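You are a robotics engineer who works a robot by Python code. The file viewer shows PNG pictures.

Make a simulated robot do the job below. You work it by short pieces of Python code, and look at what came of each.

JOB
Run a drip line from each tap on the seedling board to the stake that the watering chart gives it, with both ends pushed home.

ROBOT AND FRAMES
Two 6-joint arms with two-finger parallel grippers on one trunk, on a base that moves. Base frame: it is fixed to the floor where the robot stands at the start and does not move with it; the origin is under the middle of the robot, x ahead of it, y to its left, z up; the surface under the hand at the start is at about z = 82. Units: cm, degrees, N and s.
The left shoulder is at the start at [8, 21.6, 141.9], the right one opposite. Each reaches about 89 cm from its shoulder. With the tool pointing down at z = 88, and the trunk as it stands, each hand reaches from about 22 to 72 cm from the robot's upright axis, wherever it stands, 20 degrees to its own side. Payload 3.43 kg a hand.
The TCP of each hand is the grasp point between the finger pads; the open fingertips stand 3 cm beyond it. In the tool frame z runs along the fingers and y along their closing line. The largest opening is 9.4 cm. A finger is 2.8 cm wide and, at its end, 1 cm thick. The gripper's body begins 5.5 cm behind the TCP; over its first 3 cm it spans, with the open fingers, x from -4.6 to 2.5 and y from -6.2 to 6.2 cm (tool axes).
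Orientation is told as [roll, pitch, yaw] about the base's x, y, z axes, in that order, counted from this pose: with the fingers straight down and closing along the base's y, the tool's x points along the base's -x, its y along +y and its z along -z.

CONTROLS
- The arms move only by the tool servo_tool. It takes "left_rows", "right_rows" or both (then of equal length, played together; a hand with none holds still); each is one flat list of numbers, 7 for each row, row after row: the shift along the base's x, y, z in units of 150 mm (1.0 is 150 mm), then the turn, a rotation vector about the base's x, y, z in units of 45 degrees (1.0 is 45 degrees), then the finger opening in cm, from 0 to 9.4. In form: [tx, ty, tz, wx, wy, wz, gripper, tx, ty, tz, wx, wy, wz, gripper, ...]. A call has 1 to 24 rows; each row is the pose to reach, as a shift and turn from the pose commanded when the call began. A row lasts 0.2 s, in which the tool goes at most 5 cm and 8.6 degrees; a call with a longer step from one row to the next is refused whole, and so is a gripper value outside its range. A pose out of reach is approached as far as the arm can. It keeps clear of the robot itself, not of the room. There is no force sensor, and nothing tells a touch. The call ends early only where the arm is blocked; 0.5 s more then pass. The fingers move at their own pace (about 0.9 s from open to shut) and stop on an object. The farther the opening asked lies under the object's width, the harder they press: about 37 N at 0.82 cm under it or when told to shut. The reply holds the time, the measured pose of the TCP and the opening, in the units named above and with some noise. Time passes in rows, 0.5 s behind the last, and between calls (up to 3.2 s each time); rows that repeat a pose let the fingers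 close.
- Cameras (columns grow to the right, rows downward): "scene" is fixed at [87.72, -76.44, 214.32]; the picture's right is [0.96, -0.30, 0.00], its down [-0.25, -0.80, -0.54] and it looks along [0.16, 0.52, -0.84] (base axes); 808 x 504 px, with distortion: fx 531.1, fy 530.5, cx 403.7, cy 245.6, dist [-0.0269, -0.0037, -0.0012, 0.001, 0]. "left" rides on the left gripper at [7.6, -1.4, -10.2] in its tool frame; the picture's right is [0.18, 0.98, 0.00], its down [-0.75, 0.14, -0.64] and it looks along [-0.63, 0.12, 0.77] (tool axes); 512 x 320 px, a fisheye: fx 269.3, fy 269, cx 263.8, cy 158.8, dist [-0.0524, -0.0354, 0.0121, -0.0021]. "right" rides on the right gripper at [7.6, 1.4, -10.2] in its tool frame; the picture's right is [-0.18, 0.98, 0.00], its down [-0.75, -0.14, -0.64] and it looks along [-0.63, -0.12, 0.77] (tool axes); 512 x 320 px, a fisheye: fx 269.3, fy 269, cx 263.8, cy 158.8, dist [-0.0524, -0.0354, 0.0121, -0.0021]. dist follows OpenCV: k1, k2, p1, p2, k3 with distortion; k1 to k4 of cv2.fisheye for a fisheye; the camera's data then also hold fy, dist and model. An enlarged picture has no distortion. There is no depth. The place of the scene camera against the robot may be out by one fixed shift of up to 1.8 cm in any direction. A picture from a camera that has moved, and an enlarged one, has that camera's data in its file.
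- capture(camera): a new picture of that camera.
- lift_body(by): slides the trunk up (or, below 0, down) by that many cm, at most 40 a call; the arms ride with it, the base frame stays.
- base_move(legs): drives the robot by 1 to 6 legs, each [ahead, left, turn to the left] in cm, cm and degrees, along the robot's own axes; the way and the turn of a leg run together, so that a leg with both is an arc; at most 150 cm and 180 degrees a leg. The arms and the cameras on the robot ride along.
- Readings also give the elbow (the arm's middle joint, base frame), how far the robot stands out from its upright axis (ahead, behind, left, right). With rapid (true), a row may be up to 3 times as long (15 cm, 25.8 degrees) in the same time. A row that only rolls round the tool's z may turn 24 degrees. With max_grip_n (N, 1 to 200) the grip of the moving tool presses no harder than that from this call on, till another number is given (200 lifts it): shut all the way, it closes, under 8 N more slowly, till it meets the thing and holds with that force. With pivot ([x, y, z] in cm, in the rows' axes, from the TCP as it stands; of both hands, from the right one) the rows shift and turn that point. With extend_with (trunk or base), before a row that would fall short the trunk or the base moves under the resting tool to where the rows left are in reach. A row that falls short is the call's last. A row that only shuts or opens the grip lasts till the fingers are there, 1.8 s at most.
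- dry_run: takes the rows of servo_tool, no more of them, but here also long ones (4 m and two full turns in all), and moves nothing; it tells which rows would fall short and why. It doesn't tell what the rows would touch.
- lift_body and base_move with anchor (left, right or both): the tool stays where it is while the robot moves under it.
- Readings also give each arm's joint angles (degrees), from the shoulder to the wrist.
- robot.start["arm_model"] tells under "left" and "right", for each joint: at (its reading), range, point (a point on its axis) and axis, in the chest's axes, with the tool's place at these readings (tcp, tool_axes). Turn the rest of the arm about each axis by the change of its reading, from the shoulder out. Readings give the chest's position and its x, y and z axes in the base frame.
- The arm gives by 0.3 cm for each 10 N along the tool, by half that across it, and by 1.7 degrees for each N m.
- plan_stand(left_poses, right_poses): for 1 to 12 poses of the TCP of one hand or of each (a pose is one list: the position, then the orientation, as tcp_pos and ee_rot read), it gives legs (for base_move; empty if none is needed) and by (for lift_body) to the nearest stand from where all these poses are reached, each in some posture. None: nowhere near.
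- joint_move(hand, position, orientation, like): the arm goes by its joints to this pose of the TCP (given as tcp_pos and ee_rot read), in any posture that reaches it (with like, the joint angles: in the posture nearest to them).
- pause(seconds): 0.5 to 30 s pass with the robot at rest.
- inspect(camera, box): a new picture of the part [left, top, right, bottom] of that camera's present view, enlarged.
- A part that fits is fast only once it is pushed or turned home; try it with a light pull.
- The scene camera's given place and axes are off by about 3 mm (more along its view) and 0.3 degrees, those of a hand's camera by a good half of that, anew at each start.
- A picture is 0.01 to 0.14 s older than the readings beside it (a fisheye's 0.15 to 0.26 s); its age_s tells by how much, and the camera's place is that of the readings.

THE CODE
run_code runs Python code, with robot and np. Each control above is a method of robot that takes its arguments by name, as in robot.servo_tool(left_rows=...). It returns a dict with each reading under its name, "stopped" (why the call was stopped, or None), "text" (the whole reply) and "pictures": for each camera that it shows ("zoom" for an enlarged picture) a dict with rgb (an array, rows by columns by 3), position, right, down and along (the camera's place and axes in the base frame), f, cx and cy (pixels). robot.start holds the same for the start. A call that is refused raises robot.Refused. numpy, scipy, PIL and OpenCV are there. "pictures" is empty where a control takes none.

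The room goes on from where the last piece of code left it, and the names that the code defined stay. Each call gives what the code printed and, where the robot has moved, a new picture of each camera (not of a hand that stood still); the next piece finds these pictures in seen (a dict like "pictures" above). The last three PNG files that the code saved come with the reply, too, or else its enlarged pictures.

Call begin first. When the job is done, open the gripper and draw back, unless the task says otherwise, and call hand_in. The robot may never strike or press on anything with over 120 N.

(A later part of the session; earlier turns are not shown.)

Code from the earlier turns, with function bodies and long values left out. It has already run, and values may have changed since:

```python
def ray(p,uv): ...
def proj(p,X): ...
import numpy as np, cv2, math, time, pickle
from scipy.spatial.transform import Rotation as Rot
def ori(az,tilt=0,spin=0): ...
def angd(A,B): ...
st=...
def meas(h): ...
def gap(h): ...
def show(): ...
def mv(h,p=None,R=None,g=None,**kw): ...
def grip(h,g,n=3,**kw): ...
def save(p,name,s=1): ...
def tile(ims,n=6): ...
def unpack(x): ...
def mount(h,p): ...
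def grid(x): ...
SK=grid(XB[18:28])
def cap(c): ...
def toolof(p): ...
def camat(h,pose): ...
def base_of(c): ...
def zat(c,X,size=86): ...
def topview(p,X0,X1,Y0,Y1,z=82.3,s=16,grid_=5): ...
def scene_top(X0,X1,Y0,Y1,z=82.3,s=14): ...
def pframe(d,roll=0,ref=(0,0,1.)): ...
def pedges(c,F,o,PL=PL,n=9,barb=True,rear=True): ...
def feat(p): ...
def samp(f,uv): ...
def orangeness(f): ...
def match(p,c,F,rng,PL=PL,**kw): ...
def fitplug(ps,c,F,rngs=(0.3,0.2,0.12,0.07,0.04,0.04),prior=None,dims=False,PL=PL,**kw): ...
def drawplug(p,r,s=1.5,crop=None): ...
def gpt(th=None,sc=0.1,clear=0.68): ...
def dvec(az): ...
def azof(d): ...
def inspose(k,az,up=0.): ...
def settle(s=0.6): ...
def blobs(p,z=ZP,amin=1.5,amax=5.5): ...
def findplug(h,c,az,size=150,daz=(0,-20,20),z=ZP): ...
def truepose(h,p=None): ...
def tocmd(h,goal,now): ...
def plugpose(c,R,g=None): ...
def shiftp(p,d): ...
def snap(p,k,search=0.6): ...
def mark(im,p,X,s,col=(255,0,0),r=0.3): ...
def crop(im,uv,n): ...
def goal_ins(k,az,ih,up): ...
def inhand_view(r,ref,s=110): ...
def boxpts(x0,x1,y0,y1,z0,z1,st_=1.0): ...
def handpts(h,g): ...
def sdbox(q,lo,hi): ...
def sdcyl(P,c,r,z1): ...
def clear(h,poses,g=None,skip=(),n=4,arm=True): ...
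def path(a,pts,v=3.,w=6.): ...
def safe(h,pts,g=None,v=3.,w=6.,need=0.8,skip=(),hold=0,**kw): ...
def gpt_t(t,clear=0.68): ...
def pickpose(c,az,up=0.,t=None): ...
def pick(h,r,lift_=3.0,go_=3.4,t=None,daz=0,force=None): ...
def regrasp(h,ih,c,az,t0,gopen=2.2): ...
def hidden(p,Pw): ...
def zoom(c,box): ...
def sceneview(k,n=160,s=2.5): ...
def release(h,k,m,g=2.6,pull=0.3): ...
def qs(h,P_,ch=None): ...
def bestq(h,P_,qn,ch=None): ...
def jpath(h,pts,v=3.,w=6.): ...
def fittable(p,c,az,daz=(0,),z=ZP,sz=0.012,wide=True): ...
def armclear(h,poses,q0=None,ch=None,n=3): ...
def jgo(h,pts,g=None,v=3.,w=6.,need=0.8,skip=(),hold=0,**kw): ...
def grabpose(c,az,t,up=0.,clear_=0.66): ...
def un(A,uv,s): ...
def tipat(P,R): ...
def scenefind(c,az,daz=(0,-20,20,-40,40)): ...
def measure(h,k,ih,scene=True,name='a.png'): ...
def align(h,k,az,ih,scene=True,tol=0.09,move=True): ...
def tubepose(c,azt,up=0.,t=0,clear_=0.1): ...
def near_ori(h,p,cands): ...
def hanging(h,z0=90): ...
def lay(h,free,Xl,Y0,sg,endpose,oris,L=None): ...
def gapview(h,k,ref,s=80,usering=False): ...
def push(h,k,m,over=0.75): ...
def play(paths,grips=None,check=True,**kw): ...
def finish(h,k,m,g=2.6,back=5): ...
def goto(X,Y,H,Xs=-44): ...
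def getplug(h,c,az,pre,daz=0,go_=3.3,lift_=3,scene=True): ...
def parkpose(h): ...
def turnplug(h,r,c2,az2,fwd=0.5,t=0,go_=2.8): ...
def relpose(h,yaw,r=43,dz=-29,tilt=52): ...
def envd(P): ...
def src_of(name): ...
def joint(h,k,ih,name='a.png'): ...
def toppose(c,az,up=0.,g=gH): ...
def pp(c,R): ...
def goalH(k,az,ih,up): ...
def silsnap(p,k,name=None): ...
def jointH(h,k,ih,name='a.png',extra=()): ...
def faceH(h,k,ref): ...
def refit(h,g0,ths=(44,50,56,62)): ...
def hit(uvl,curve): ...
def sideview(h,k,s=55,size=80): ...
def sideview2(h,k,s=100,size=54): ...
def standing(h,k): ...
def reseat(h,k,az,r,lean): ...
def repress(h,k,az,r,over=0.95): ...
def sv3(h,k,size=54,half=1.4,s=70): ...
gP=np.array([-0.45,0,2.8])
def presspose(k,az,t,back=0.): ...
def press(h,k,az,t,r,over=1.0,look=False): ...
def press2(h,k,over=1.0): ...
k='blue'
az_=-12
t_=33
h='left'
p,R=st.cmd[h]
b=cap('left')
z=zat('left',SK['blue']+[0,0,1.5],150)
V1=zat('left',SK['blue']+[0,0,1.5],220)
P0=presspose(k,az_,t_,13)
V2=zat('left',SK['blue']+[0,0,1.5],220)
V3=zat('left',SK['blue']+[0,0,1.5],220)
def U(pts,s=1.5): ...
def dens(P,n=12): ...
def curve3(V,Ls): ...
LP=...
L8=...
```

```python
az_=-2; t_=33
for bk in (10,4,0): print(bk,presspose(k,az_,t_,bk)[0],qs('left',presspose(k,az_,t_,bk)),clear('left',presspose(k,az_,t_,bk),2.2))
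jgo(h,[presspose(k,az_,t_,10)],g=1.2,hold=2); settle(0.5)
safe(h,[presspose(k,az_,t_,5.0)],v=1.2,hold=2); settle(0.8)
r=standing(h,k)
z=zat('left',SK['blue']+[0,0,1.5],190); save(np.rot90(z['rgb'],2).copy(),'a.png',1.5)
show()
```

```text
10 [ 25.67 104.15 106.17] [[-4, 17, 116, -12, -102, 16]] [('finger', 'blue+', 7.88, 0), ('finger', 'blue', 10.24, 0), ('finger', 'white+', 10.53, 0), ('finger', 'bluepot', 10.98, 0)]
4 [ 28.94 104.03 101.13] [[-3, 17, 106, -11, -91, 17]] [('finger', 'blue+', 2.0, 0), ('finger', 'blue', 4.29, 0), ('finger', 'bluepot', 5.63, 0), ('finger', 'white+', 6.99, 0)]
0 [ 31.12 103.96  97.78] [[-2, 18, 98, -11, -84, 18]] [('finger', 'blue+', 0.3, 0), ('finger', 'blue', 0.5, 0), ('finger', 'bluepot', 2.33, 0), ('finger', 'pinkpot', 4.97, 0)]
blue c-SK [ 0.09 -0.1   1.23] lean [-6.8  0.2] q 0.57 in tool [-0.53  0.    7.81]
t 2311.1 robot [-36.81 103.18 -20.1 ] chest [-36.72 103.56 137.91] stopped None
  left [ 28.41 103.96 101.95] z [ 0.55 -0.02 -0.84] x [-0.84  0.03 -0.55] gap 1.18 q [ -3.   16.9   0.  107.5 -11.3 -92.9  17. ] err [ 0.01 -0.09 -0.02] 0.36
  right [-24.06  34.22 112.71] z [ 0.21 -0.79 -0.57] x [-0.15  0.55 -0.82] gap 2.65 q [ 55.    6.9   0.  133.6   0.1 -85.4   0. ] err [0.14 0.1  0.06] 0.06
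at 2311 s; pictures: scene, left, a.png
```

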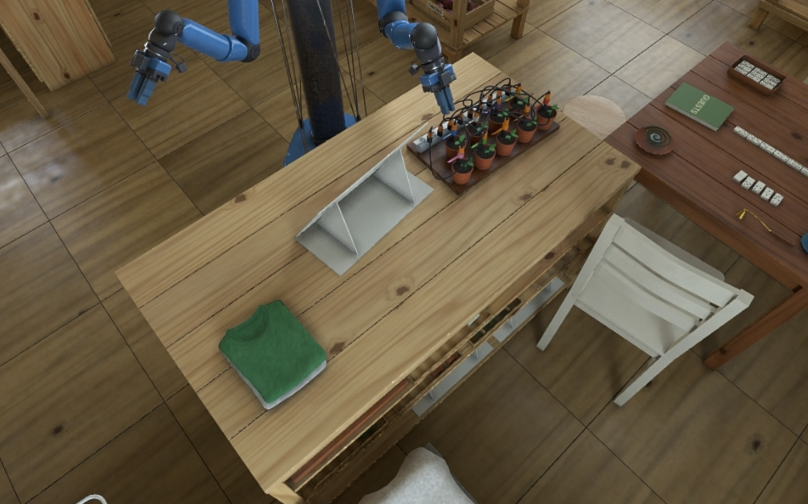

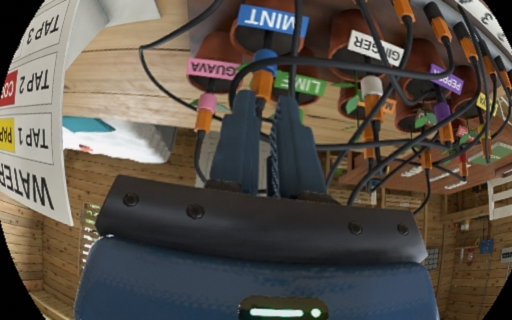

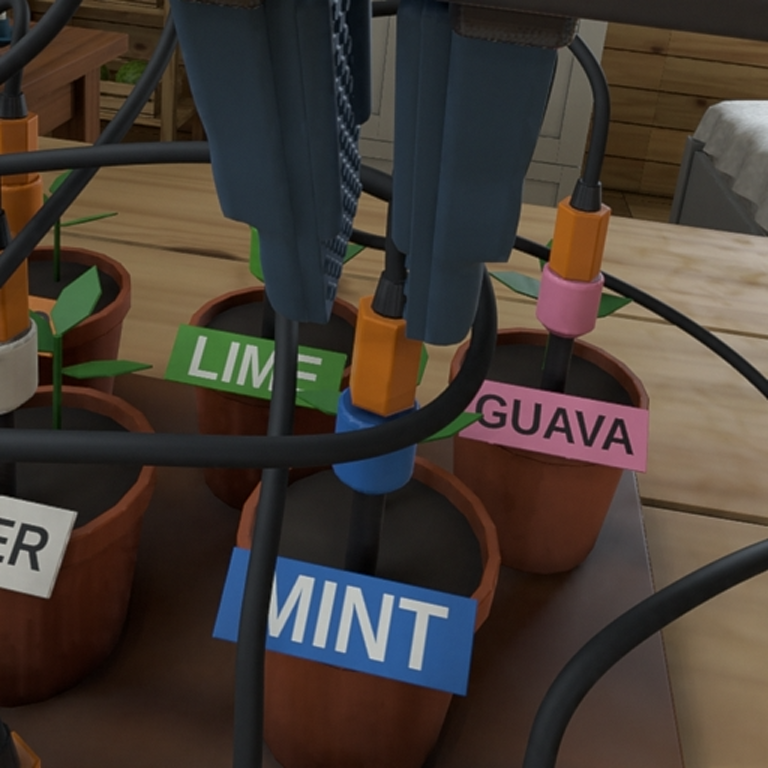

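```python
sk=[('finger',k+'+'),('finger',k),('body',k+'+')]
G=presspose(k,az_,t_,2.2)
safe(h,[(G[0]+[0.05,-0.12,0],G[1])],v=0.6,hold=2,need=0.2,skip=sk); settle(0.5)
z1=zat('left',SK['blue']+[0,0,1.5],170)
grip(h,2.3,n=2); settle(0.8)
r=standing(h,k)
z2=zat('left',SK['blue']+[0,0,1.5],170); save(np.hstack([np.rot90(z1['rgb'],2),np.rot90(z2['rgb'],2)]).copy(),'a.png',1.3)
```

```text
blue c-SK [0.07 0.01 1.24] lean [-7.9 -0.6] q 0.43 in tool [-0.54  0.09  5.12]
at 2315 s; pictures: scene, left, a.png
```

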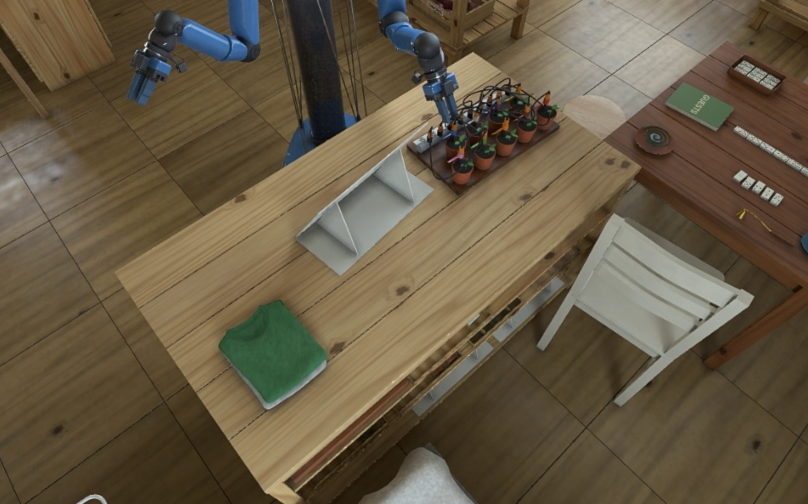

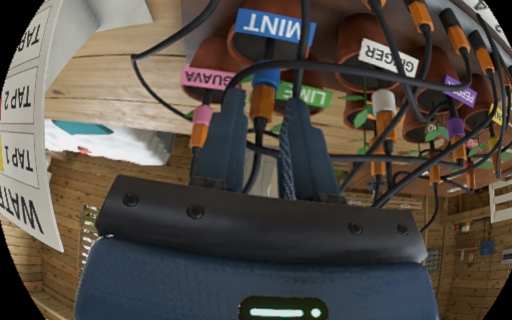

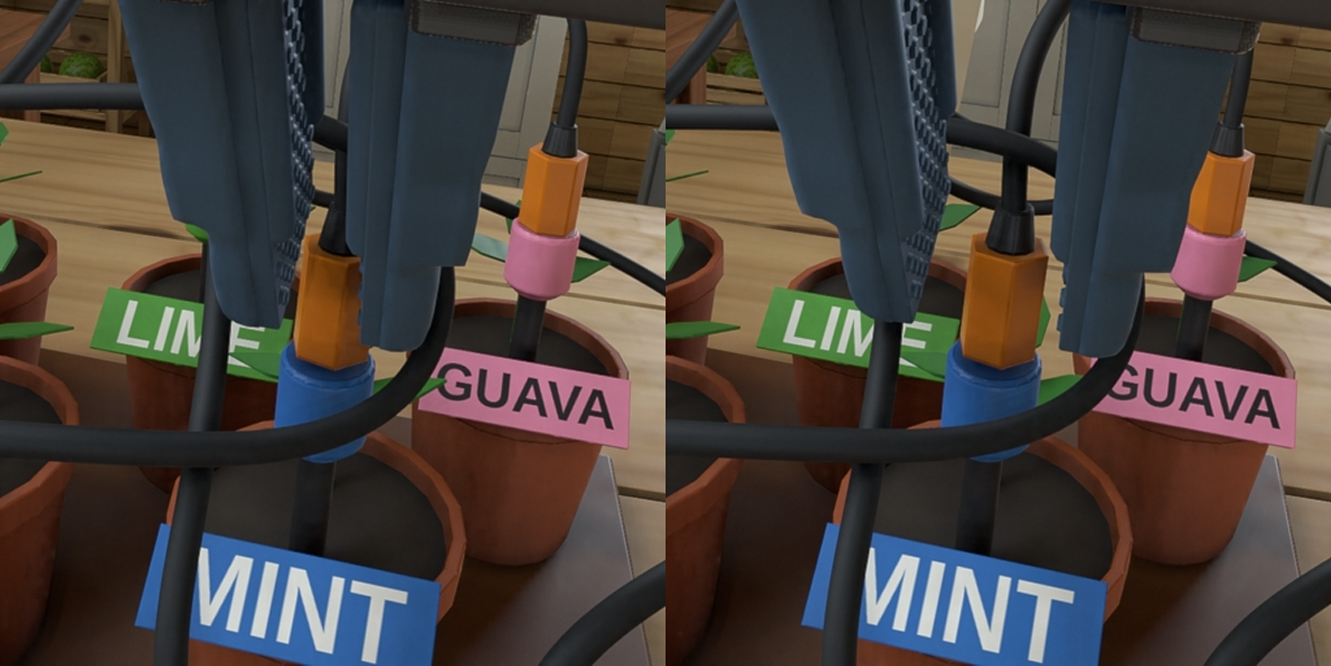

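```python
r=press(h,k,az_,t_,r,look=True)
z2=zat('left',SK['blue']+[0,0,1.0],190); save(np.rot90(z2['rgb'],2).copy(),'b.png',1.5); show()
```

```text
blue c-SK [-0.04  0.    1.37] lean [-9.2 -1.3] q 0.49 in tool [-0.51  0.07  2.59]
t 2316.8 robot [-36.81 103.18 -20.1 ] chest [-36.92 103.48 137.82] stopped None
  left [ 31.3 103.8  97.8] z [ 0.54 -0.02 -0.84] x [-0.84  0.03 -0.54] gap 2.25 q [ -1.7  18.5   0.   97.1 -10.5 -84.5  17.8] err [ 0.09 -0.11  0.17] 0.18
  right [-24.23  34.26 112.8 ] z [ 0.21 -0.79 -0.57] x [-0.15  0.55 -0.82] gap 2.65 q [ 55.    6.9   0.  133.6   0.1 -85.4   0. ] err [-0.02  0.14  0.15] 0.13
at 2317 s; pictures: scene, left, a.png, b.png
```

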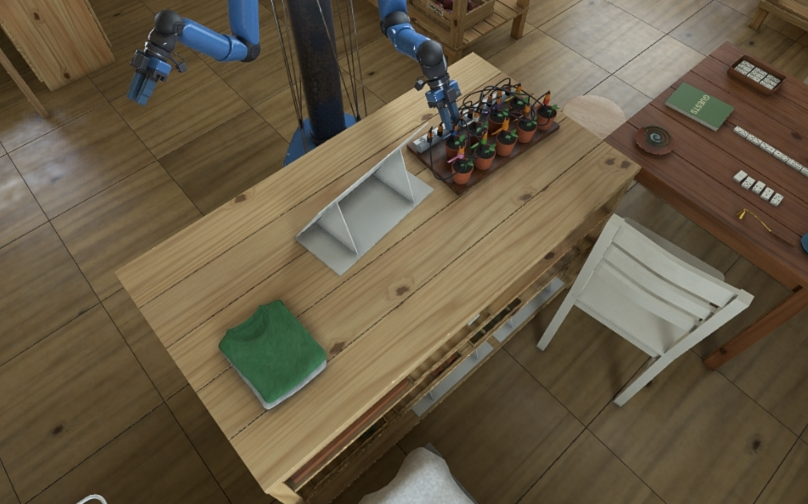

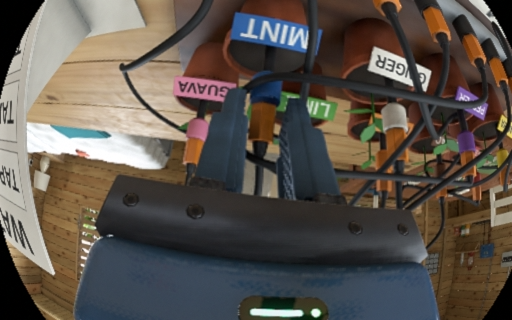

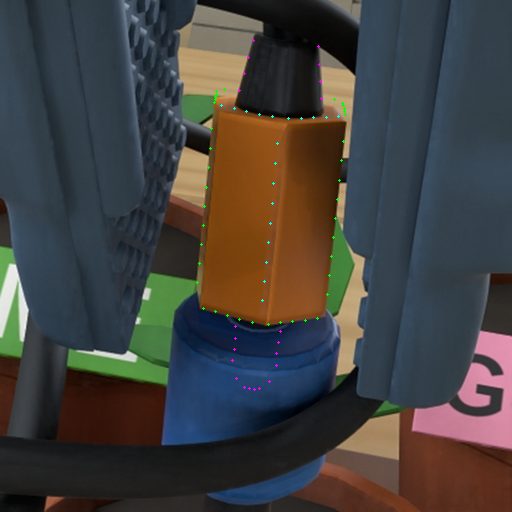

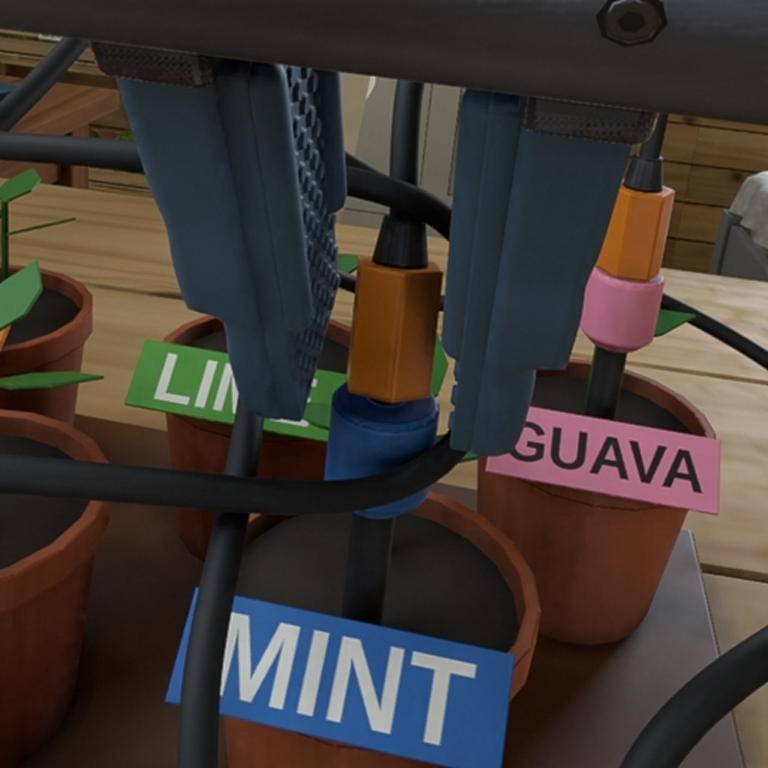

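```python
press2(h,k,over=1.15)
r=standing(h,k); save(np.rot90(drawplug(r['p'],r,1),2).copy(),'a.png')
```

```text
gap 1.39
lag [-0.02 -0.08  1.15] went down 0.17
blue c-SK [ 0.16 -0.1   1.25] lean [-12.1  -1.1] q 0.41 in tool [-0.82  0.02  2.61]
at 2323 s; pictures: scene, left, b.png, a.png
```

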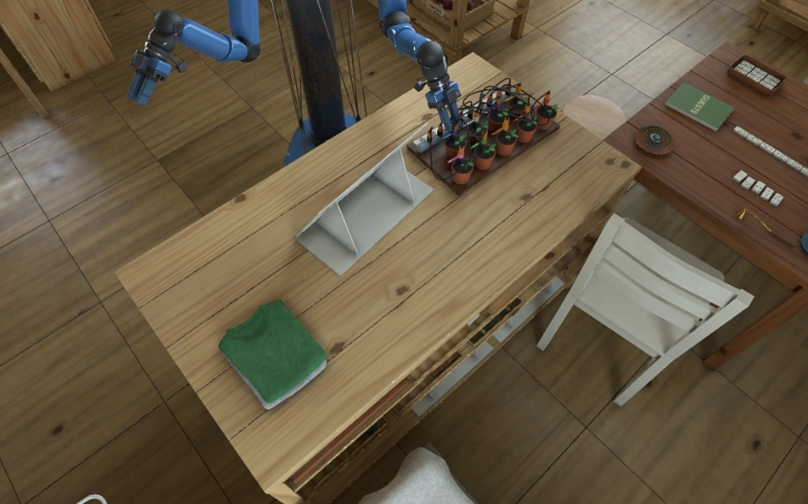

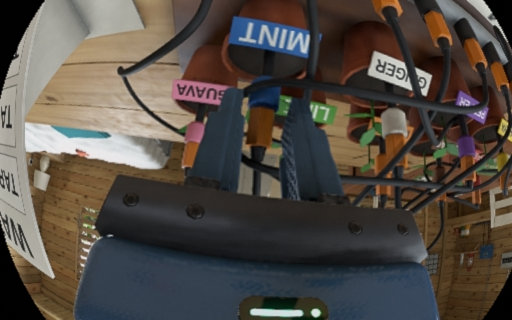

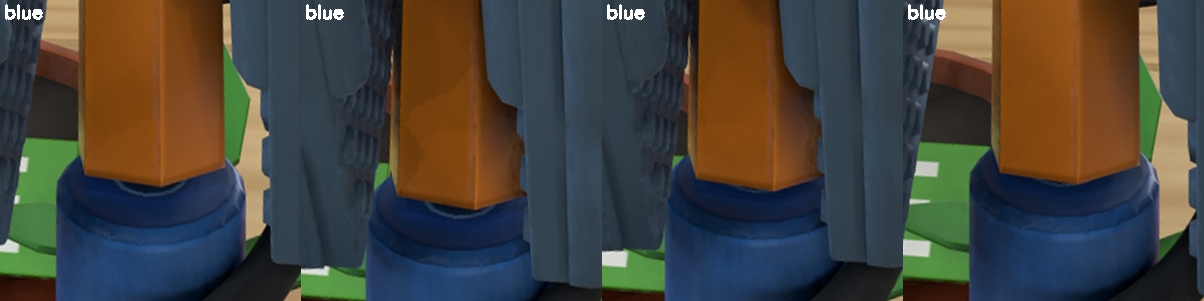

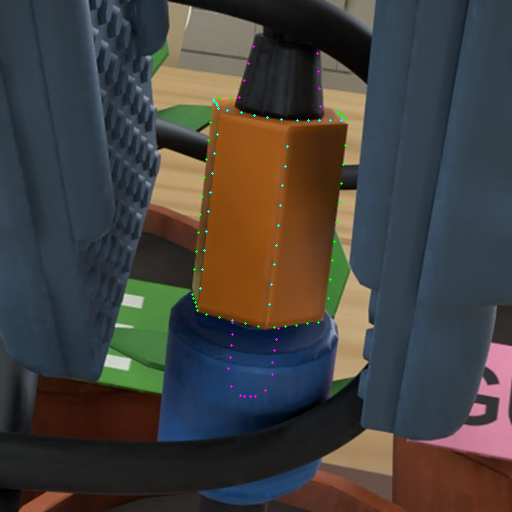

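```python
p,R=st.cmd[h]
safe(h,[(p-R[:,2]*2.4+[0,0,0.3],R)],v=0.6,hold=1,need=0.1,skip=sk)
grip(h,1.4,n=1)
safe(h,[(p-R[:,2]*9+[0,0,0.3],R)],v=1.2,hold=1,need=0.1,skip=sk); settle(0.8)
z2=zat('left',SK['blue']+[0,0,1.0],190); save(np.rot90(z2['rgb'],2).copy(),'b.png',1.5)
for Y in (98,100,103,107,111): print(Y,qs(h,(np.array([13,Y,95.7]),ori(-8,58))),clear(h,(np.array([13,Y,95.7]),ori(-8,58)),9))
```

```text
98 [[-30, -13, 118, -40, -62, 47]] [('finger', 't9+', 9.3, 0), ('finger', 't8+', 9.48, 0), ('finger', 'chart', 9.8, 0), ('finger', 'board', 10.46, 0)]
100 [[-27, -15, 120, -38, -60, 44]] [('finger', 't8+', 9.28, 0), ('finger', 'chart', 9.58, 0), ('finger', 't9+', 9.78, 0), ('finger', 't7+', 10.43, 0)]
103 [[-22, -19, 123, -34, -56, 40]] [('finger', 't8+', 9.6, 0), ('finger', 't7+', 9.6, 0), ('finger', 't9+', 10.59, 0), ('finger', 'board', 10.6, 0)]
107 [[-13, -23, 126, -28, -51, 33]] [('finger', 't7+', 9.73, 0), ('finger', 't6+', 9.9, 0), ('finger', 't9+', 10.44, 0), ('cam', 'table', 10.64, 0)]
111 [[-3, -26, 128, -18, -46, 21]] [('finger', 't6+', 9.88, 0), ('finger', 't5+', 10.21, 0), ('finger', 't8+', 10.6, 0), ('cam', 'table', 10.64, 0)]
at 2328 s; pictures: scene, left, b.png
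```

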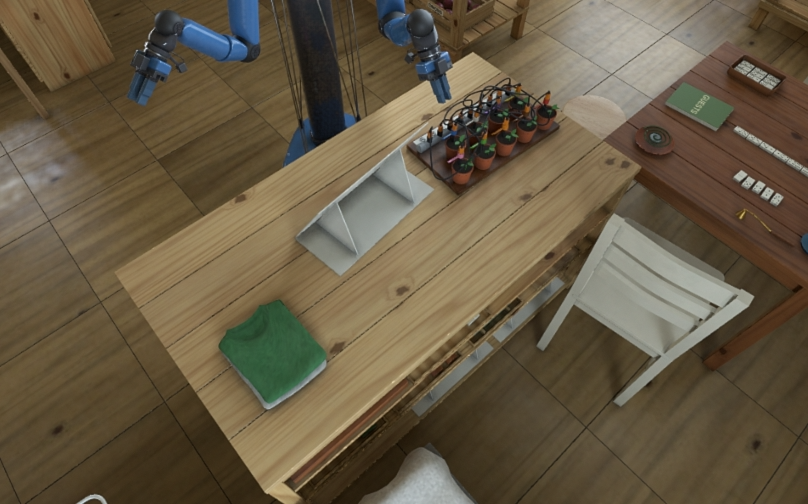

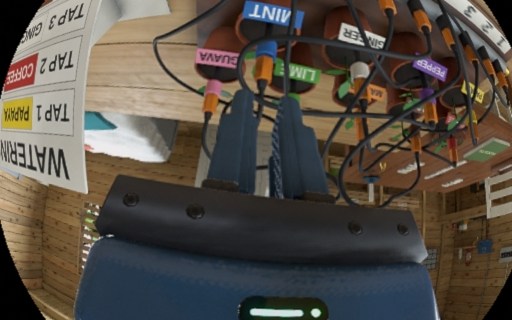

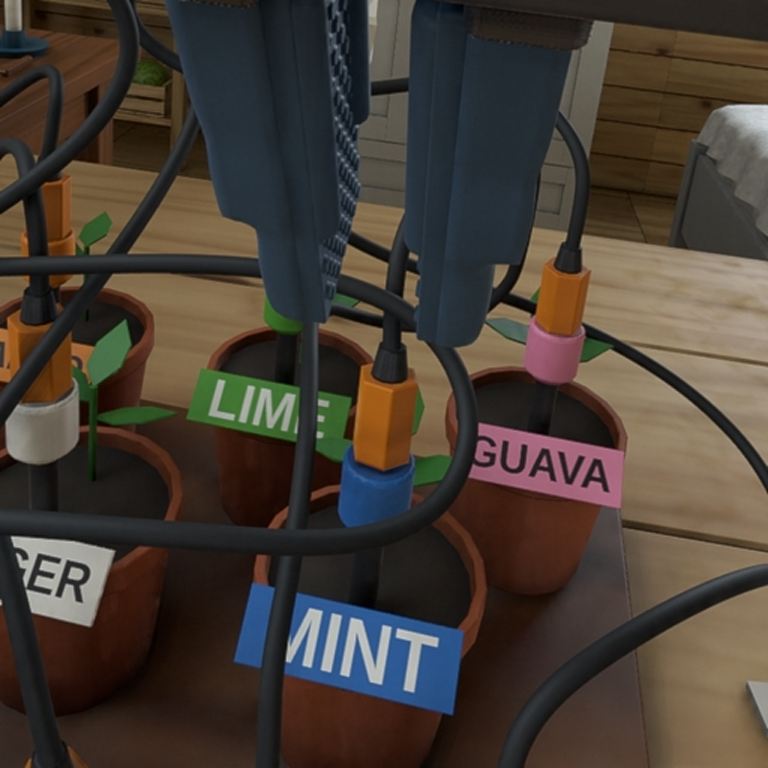

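```python
jgo(h,[(np.array([16,106,107.]),ori(-8,45)),(np.array([13,107,99.]),ori(-8,58)),(np.array([13,107,95.7]),ori(-8,58))],hold=1); grip(h,9,n=2); settle(0.8)
ims=[sv3(h,kk) for kk in ('blue','pink','green','white')]
jgo(h,[(np.array([13,100,95.7]),ori(-8,58))],hold=2); settle(0.8)
ims+=[sv3(h,kk) for kk in ('blue','pink','green','white')]
save(tile(ims,4),'a.png',1.5)
```

```text
at 2335 s; pictures: scene, left, a.png
```

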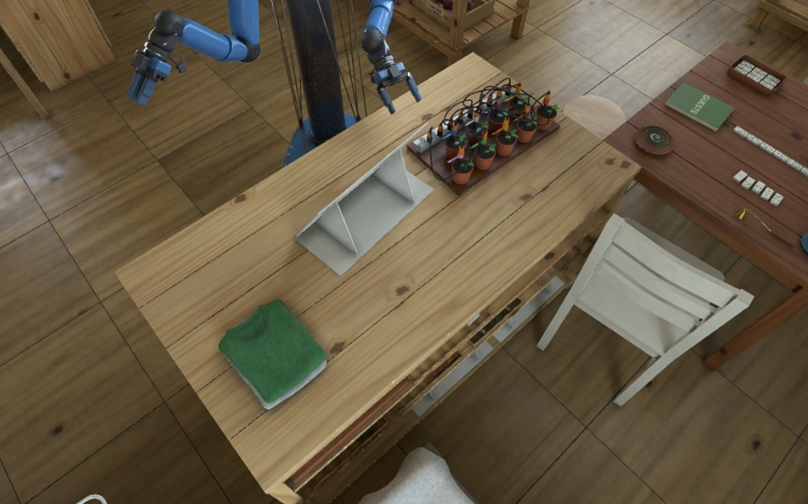

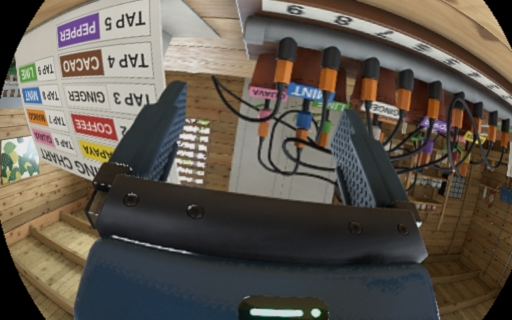

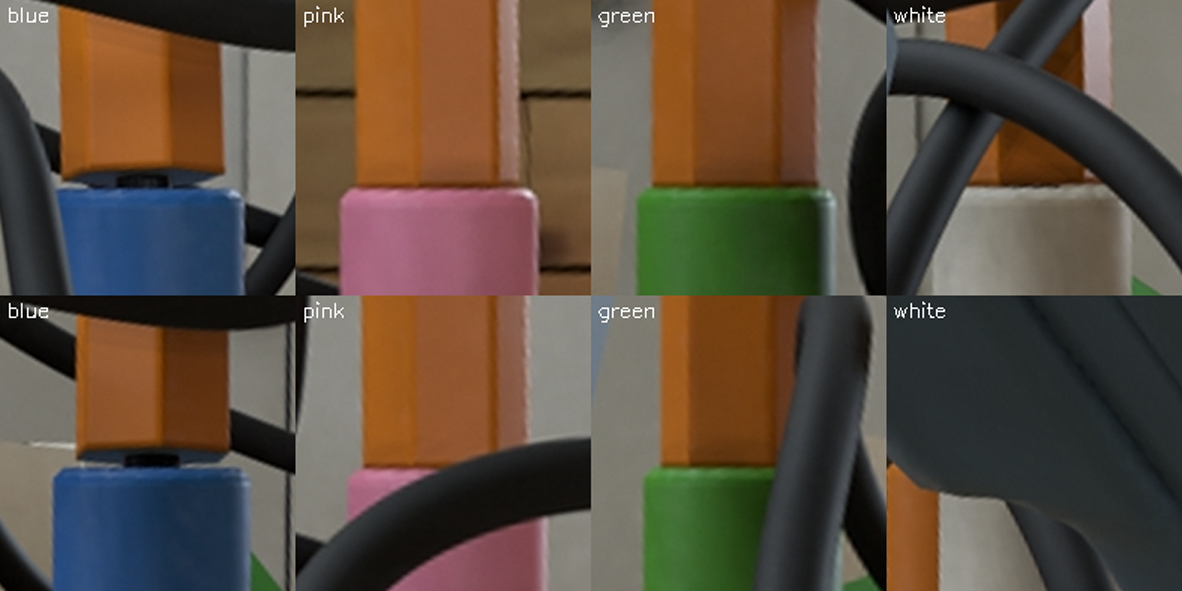

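```python
grip(h,1.2,n=2)
jgo(h,[(np.array([13,103,100.]),ori(-8,55)),(np.array([17,104,107.]),ori(-4,42)),presspose(k,az_,t_,10)],hold=2); settle(0.5)
safe(h,[presspose(k,az_,t_,5.0)],v=1.2,hold=2); settle(0.8)
z0=zat('left',SK['blue']+[0,0,1.5],170)
G=presspose(k,az_,t_,2.2)
safe(h,[(G[0]+[0.05,-0.12,0],G[1])],v=0.6,hold=2,need=0.2,skip=sk); settle(0.5)
grip(h,2.3,n=2); settle(0.8)
r=standing(h,k)
z2=zat('left',SK['blue']+[0,0,1.5],170); save(np.hstack([np.rot90(z0['rgb'],2),np.rot90(z2['rgb'],2)]).copy(),'a.png',1.3)
```

```text
blue c-SK [ 0.08 -0.06  1.15] lean [-11.1  -1.7] q 0.48 in tool [-0.42  0.16  5.13]
at 2345 s; pictures: scene, left, a.png
```

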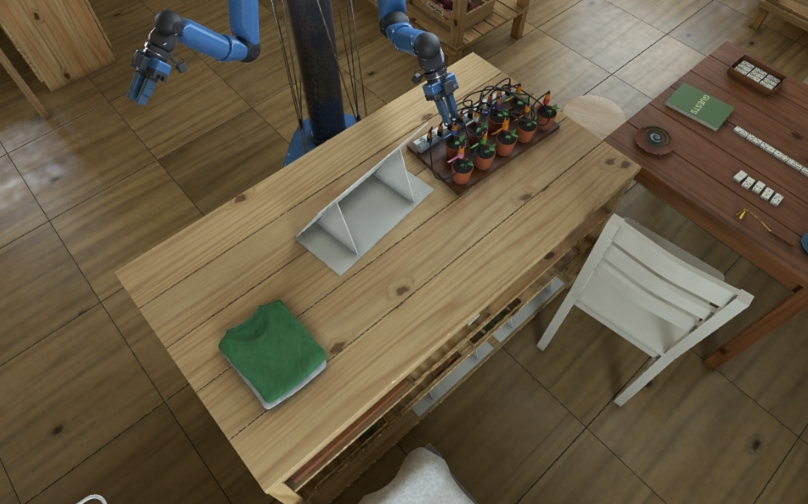

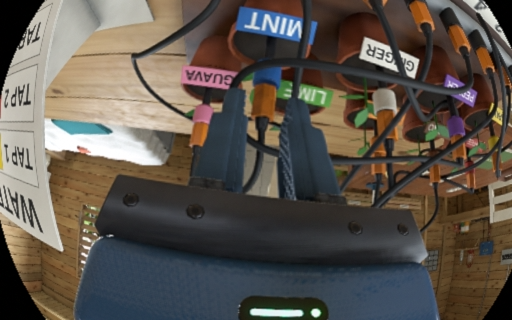

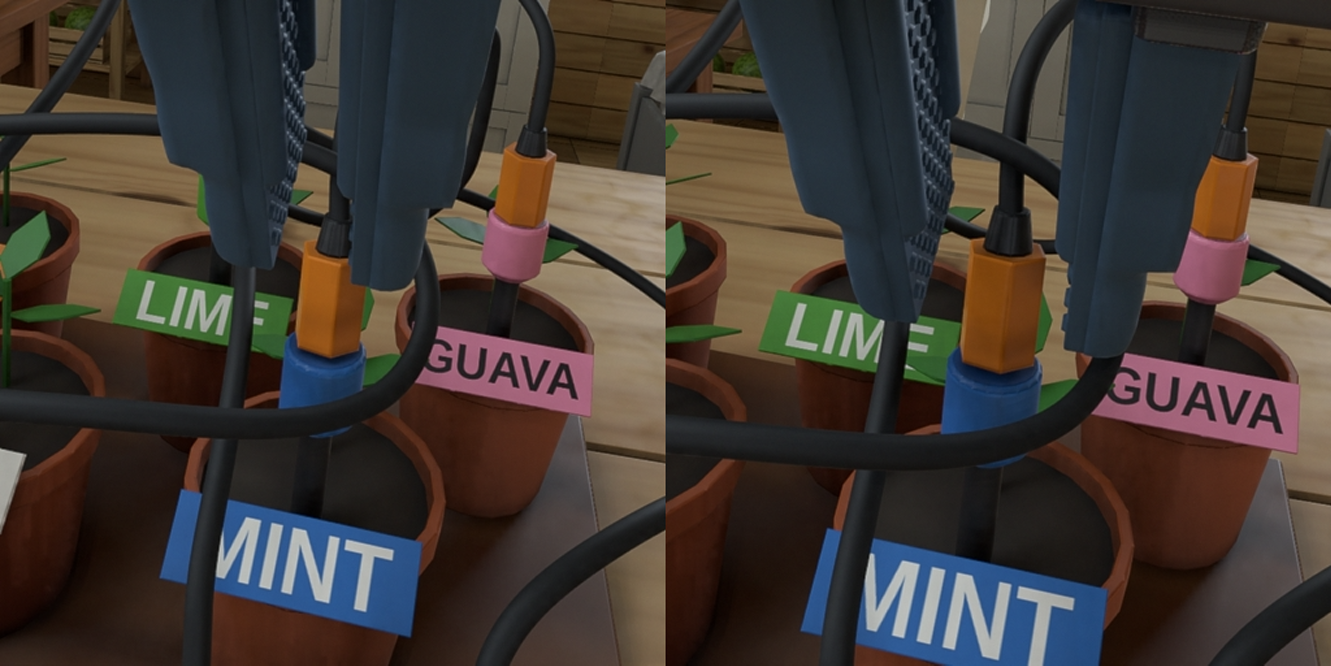

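```python
r=press(h,k,az_,t_,r,look=True)
ims=[sideview2(h,k,size=70)]
grip(h,0,n=1); settle(0.6); print('gap',gap(h)); assert 1.15<gap(h)<1.6
ims.append(sideview2(h,k,size=70))
p1,R1=st.cmd[h][0].copy(),st.cmd[h][1].copy()
tp,tR=toolof(cap(h)); off=tp-meas(h)[0]; print('true-meas',off)
piv=SK[k]+[0,0,-0.4]-off
def tipped(a,dz,dx=0.):
    Q=Rot.from_rotvec(np.radians(-a)*np.array([0,1.,0])).as_matrix()
    return piv+Q@(p1-piv)+[dx,0,-dz],Q@R1
for a,dz in ((4,0.3),(8,0.45)):
    mv(h,*tipped(a,dz),v=0.2,w=1.0,hold=2); settle(0.4); print(a,'lag',meas(h)[0]-st.cmd[h][0],angd(meas(h)[1],st.cmd[h][1]),gap(h)); ims.append(sideview2(h,k,size=70))
save(tile(ims,4),'b.png')
```

```text
blue c-SK [-0.13  0.07  1.23] lean [-8.7 -2.3] q 0.46 in tool [-0.43 -0.13  2.64]
gap 1.41
true-meas [-0.12 -0.03  0.04]
Traceback (most recent call last):
  File "code279", line 12, in <module>
    mv(h,*tipped(a,dz),v=0.2,w=1.0,hold=2); settle(0.4); print(a,'lag',meas(h)[0]-st.cmd[h][0],angd(meas(h)[1],st.cmd[h][1]),gap(h)); ims.append(sideview2(h,k,size=70))
                                            ~~~~~~^^^^^
Refused: 0.4 is not a number from 0.5 to 30
at 2350 s; pictures: scene, left, a.png
```

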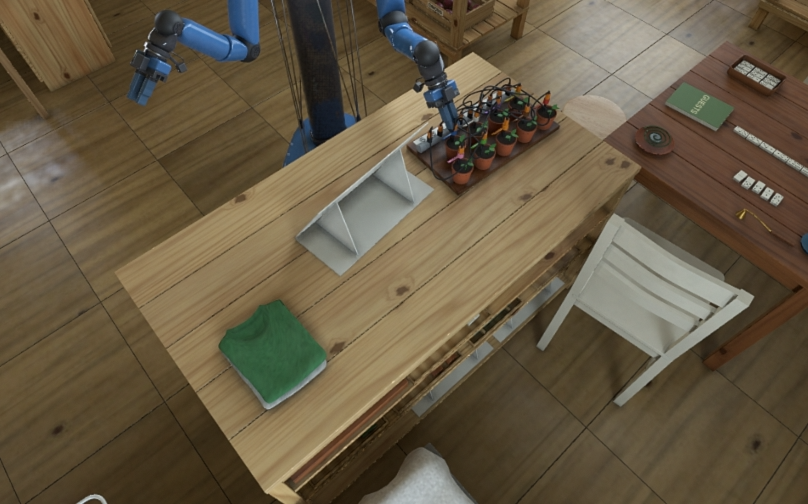

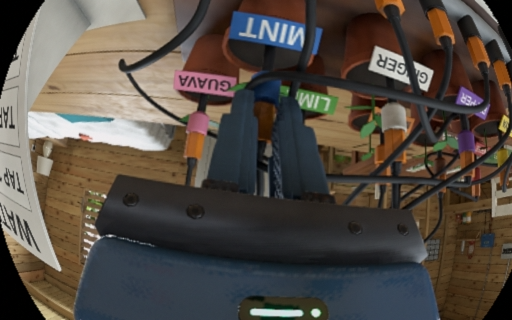

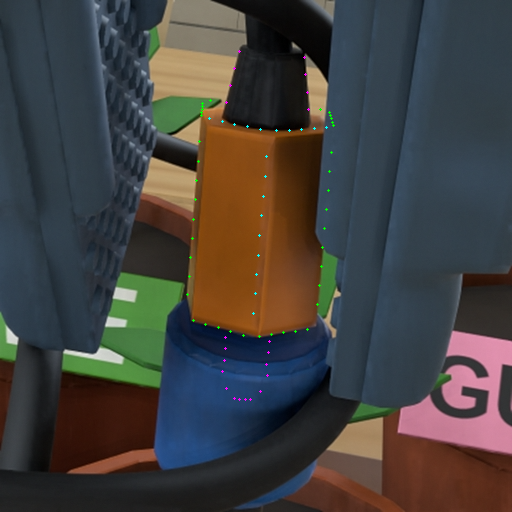

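```python
print('lag',meas(h)[0]-st.cmd[h][0],angd(meas(h)[1],st.cmd[h][1]),gap(h)); ims.append(sideview2(h,k,size=70))
for a,dz in ((8,0.45),):
    mv(h,*tipped(a,dz),v=0.2,w=1.0,hold=2); settle(0.5); print(a,'lag',meas(h)[0]-st.cmd[h][0],angd(meas(h)[1],st.cmd[h][1]),gap(h)); ims.append(sideview2(h,k,size=70))
save(tile(ims,4),'b.png')
```

```text
lag [ 0.02 -0.15  0.46] 0.42835446682729655 1.37
8 lag [ 0.03 -0.16  0.66] 0.6934521438325083 1.29
at 2352 s; pictures: scene, left, b.png
```

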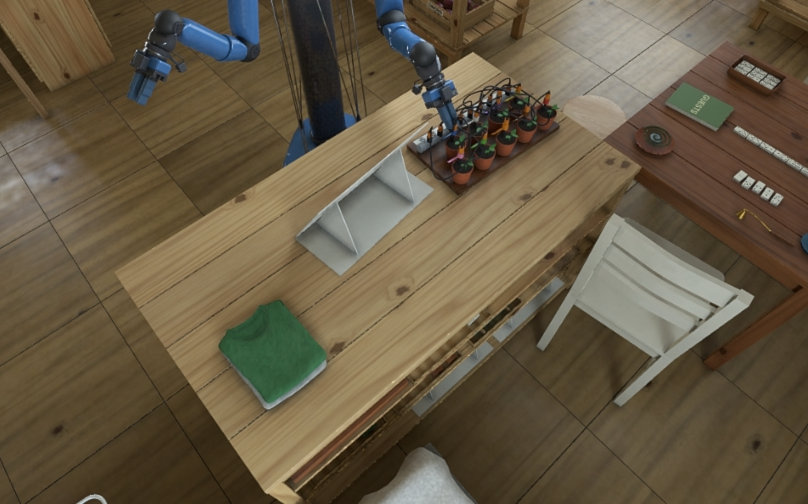

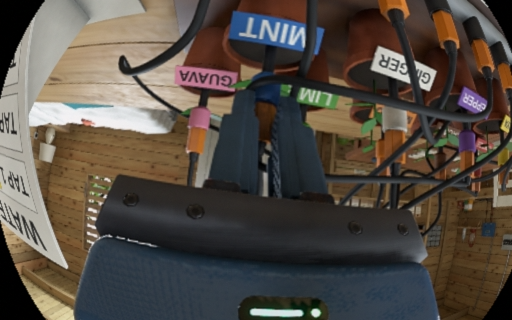

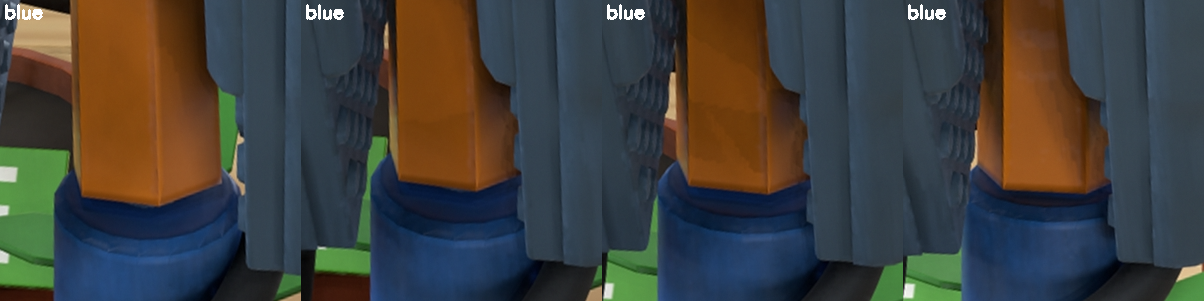

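```python
ims=[]
mv(h,*tipped(9,1.0),v=0.2,w=1.0,hold=3); settle(0.5); print('lag',meas(h)[0]-st.cmd[h][0],angd(meas(h)[1],st.cmd[h][1]),gap(h)); ims.append(sideview2(h,k,size=70))
r=standing(h,k); save(np.rot90(drawplug(r['p'],r,1),2).copy(),'a.png')
mv(h,*tipped(9,0.3),v=0.2,w=1.0,hold=2); settle(0.5); print('lag',meas(h)[0]-st.cmd[h][0],angd(meas(h)[1],st.cmd[h][1]),gap(h)); ims.append(sideview2(h,k,size=70))
save(tile(ims,2),'b.png',1.5)
```

```text
lag [ 0.01 -0.13  1.04] 1.3695536129272563 1.28
blue c-SK [-0.02 -0.07  1.02] lean [-1.1 -0.3] q 0.60 in tool [-0.73  0.04  3.03]
lag [ 0.06 -0.14  0.39] 0.6260400014900535 1.28
at 2355 s; pictures: scene, a.png, b.png
```

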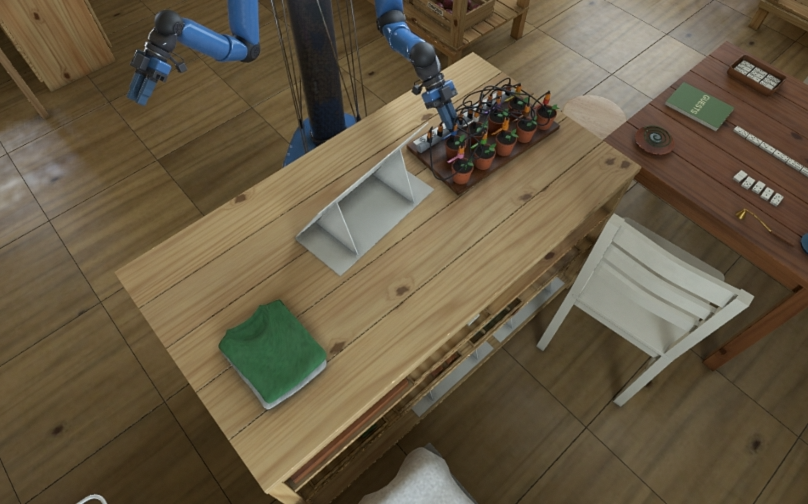

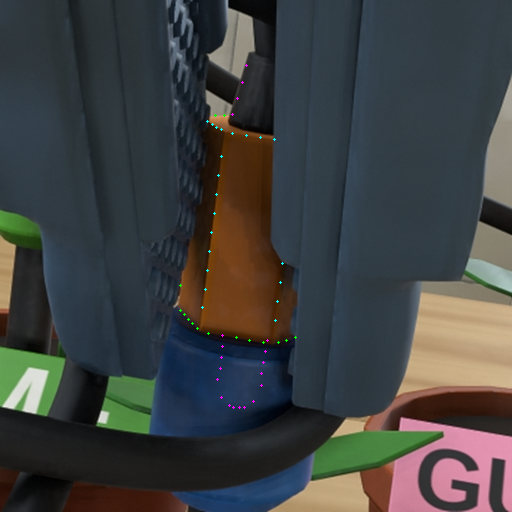

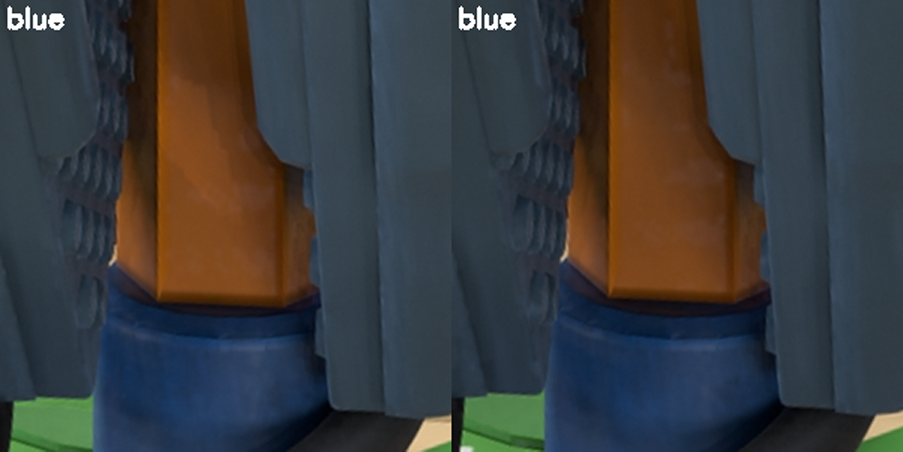

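```python
ims=[]; zz=[]
for dz in (0.1,-0.2):
    mv(h,*tipped(9,dz),v=0.15,w=1.0,hold=2); settle(0.5); print(dz,'z',meas(h)[0][2].round(2),'lag',meas(h)[0]-st.cmd[h][0],gap(h)); ims.append(sideview2(h,k,size=70))
mv(h,*tipped(9,0.85),v=0.2,w=1.0,hold=2); settle(0.5); print('z',meas(h)[0][2].round(2),'lag',meas(h)[0]-st.cmd[h][0])
mv(h,*tipped(9,0.3),v=0.2,w=1.0,hold=1); grip(h,2.3,n=1); settle(0.8); ims.append(sideview2(h,k,size=70))
r=standing(h,k); save(np.rot90(drawplug(r['p'],r,1),2).copy(),'a.png')
save(tile(ims,3),'b.png',1.3)
```

```text
0.1 z 97.31 lag [ 0.14 -0.14  0.12] 1.28
-0.2 z 97.35 lag [ 0.18 -0.14 -0.14] 1.28
z 97.27 lag [-0.03 -0.12  0.83]
blue c-SK [ 0.   -0.03  1.06] lean [-5.1 -0.9] q 0.41 in tool [-0.96  0.02  2.81]
at 2363 s; pictures: scene, left, a.png, b.png
```

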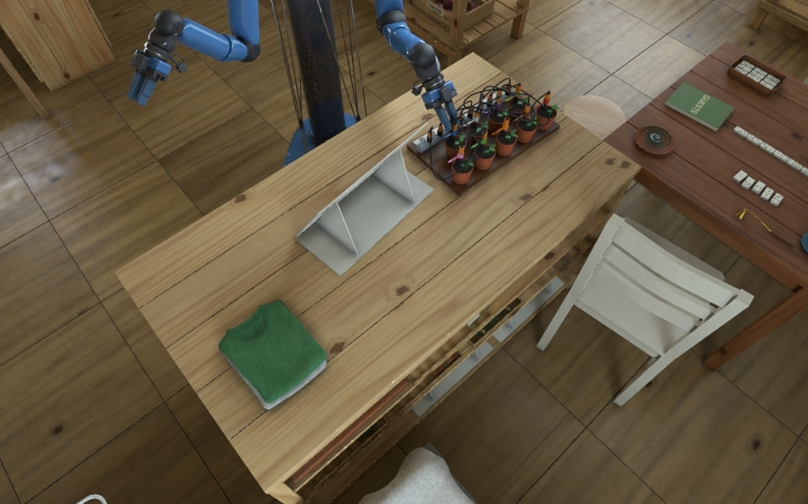

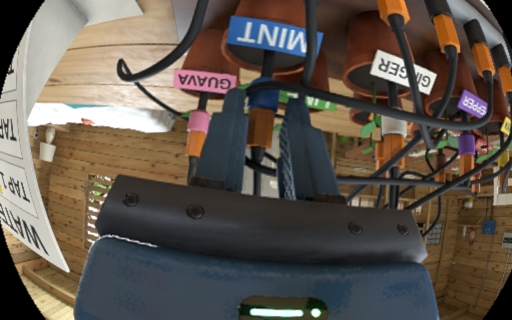

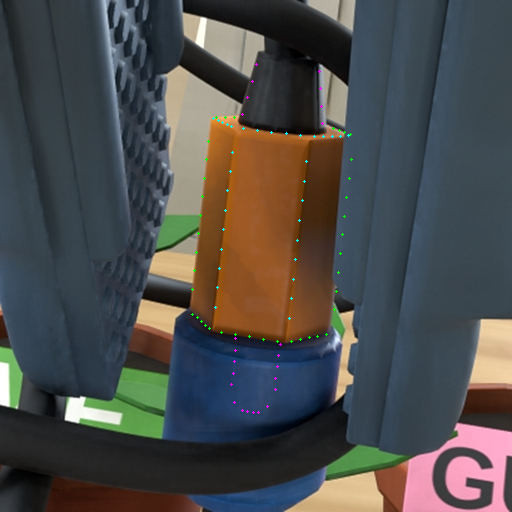

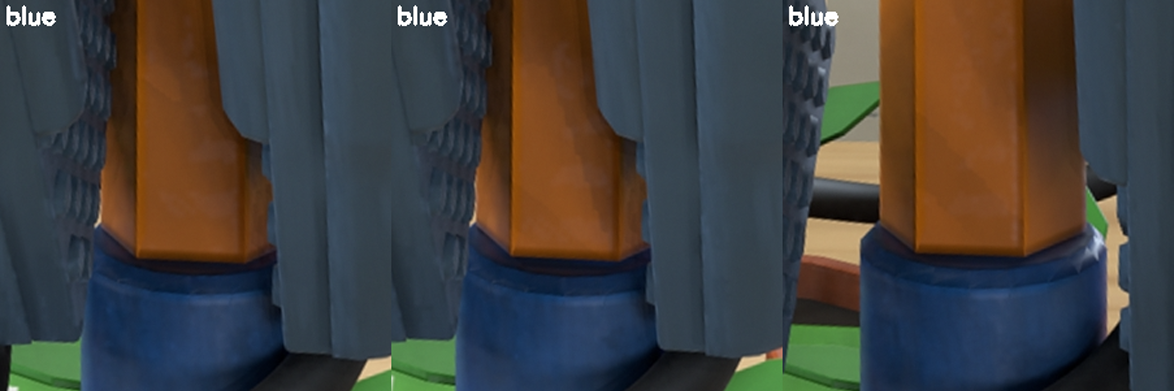

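```python
p,R=st.cmd[h]; zb=ori(az_,36)[:,2]
safe(h,[(p-zb*2.6+[0,0,0.3],R)],v=0.6,hold=1,need=0.1,skip=sk)
grip(h,1.4,n=1)
safe(h,[(p-zb*10+[0,0,0.3],R)],v=1.2,hold=1,need=0.1,skip=sk); settle(0.6)
z2=zat('left',SK['blue']+[0,0,1.0],190); save(np.rot90(z2['rgb'],2).copy(),'b.png',1.3)
```

```text
at 2368 s; pictures: scene, left, b.png
```

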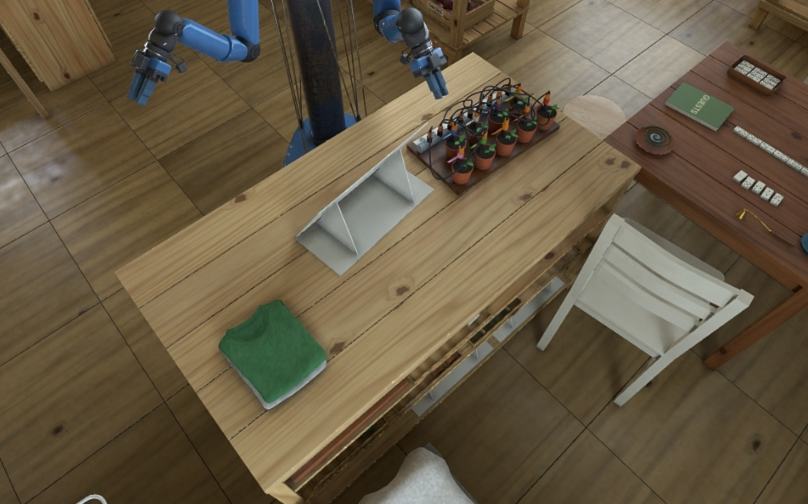

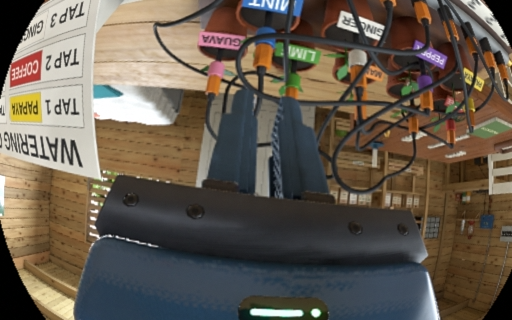

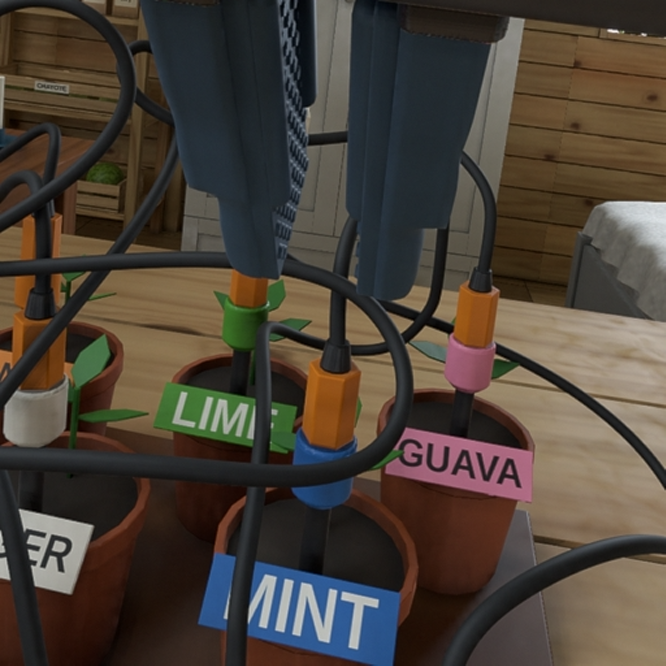

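```python
jgo(h,[(np.array([16,105,106.]),ori(-8,48)),(np.array([13,103,99.]),ori(-8,58)),(np.array([13,100,95.7]),ori(-8,58))],hold=1); grip(h,9,n=2); settle(0.8)
ims=[sv3(h,kk) for kk in ('blue','pink','green')]
for Y,ks in ((107,('blue','pink','green')),(115,('white','orange','green'))):
    print(Y,qs(h,(np.array([13,Y,95.7]),ori(-8,58))))
    jgo(h,[(np.array([13,Y,95.7]),ori(-8,58))],hold=2); settle(0.8)
    ims+=[sv3(h,kk) for kk in ks]
save(tile(ims,3),'a.png',1.5)
for Y in (119,124,133,142): print(Y,qs(h,(np.array([13,Y,95.7]),ori(-8,58))),qs(h,(np.array([13,Y,89.3]),ori(-8,58))))
for Y in (100,103,111.5,): print(Y,qs(h,(np.array([13,Y,89.3]),ori(-8,58))))
```

```text
107 [[-13, -23, 126, -28, -51, 32]]
115 [[9, -28, 129, -4, -43, 5]]
119 [[21, -29, 129, 12, -44, -13]] [[21, -28, 118, 15, -33, -18]]
124 [[37, -27, 129, 28, -50, -33]] [[37, -27, 117, 34, -40, -41]]
133 [[59, -20, 124, 44, -64, -52]] [[59, -20, 113, 48, -56, -62]]
142 [[73, -9, 115, 50, -75, -60]] [[73, -10, 104, 53, -68, -70]]
100 [[-26, -16, 109, -43, -51, 53]]
103 [[-21, -19, 112, -40, -47, 49]]
111.5 [[-2, -26, 117, -21, -35, 25]]
at 2377 s; pictures: scene, left, a.png
```

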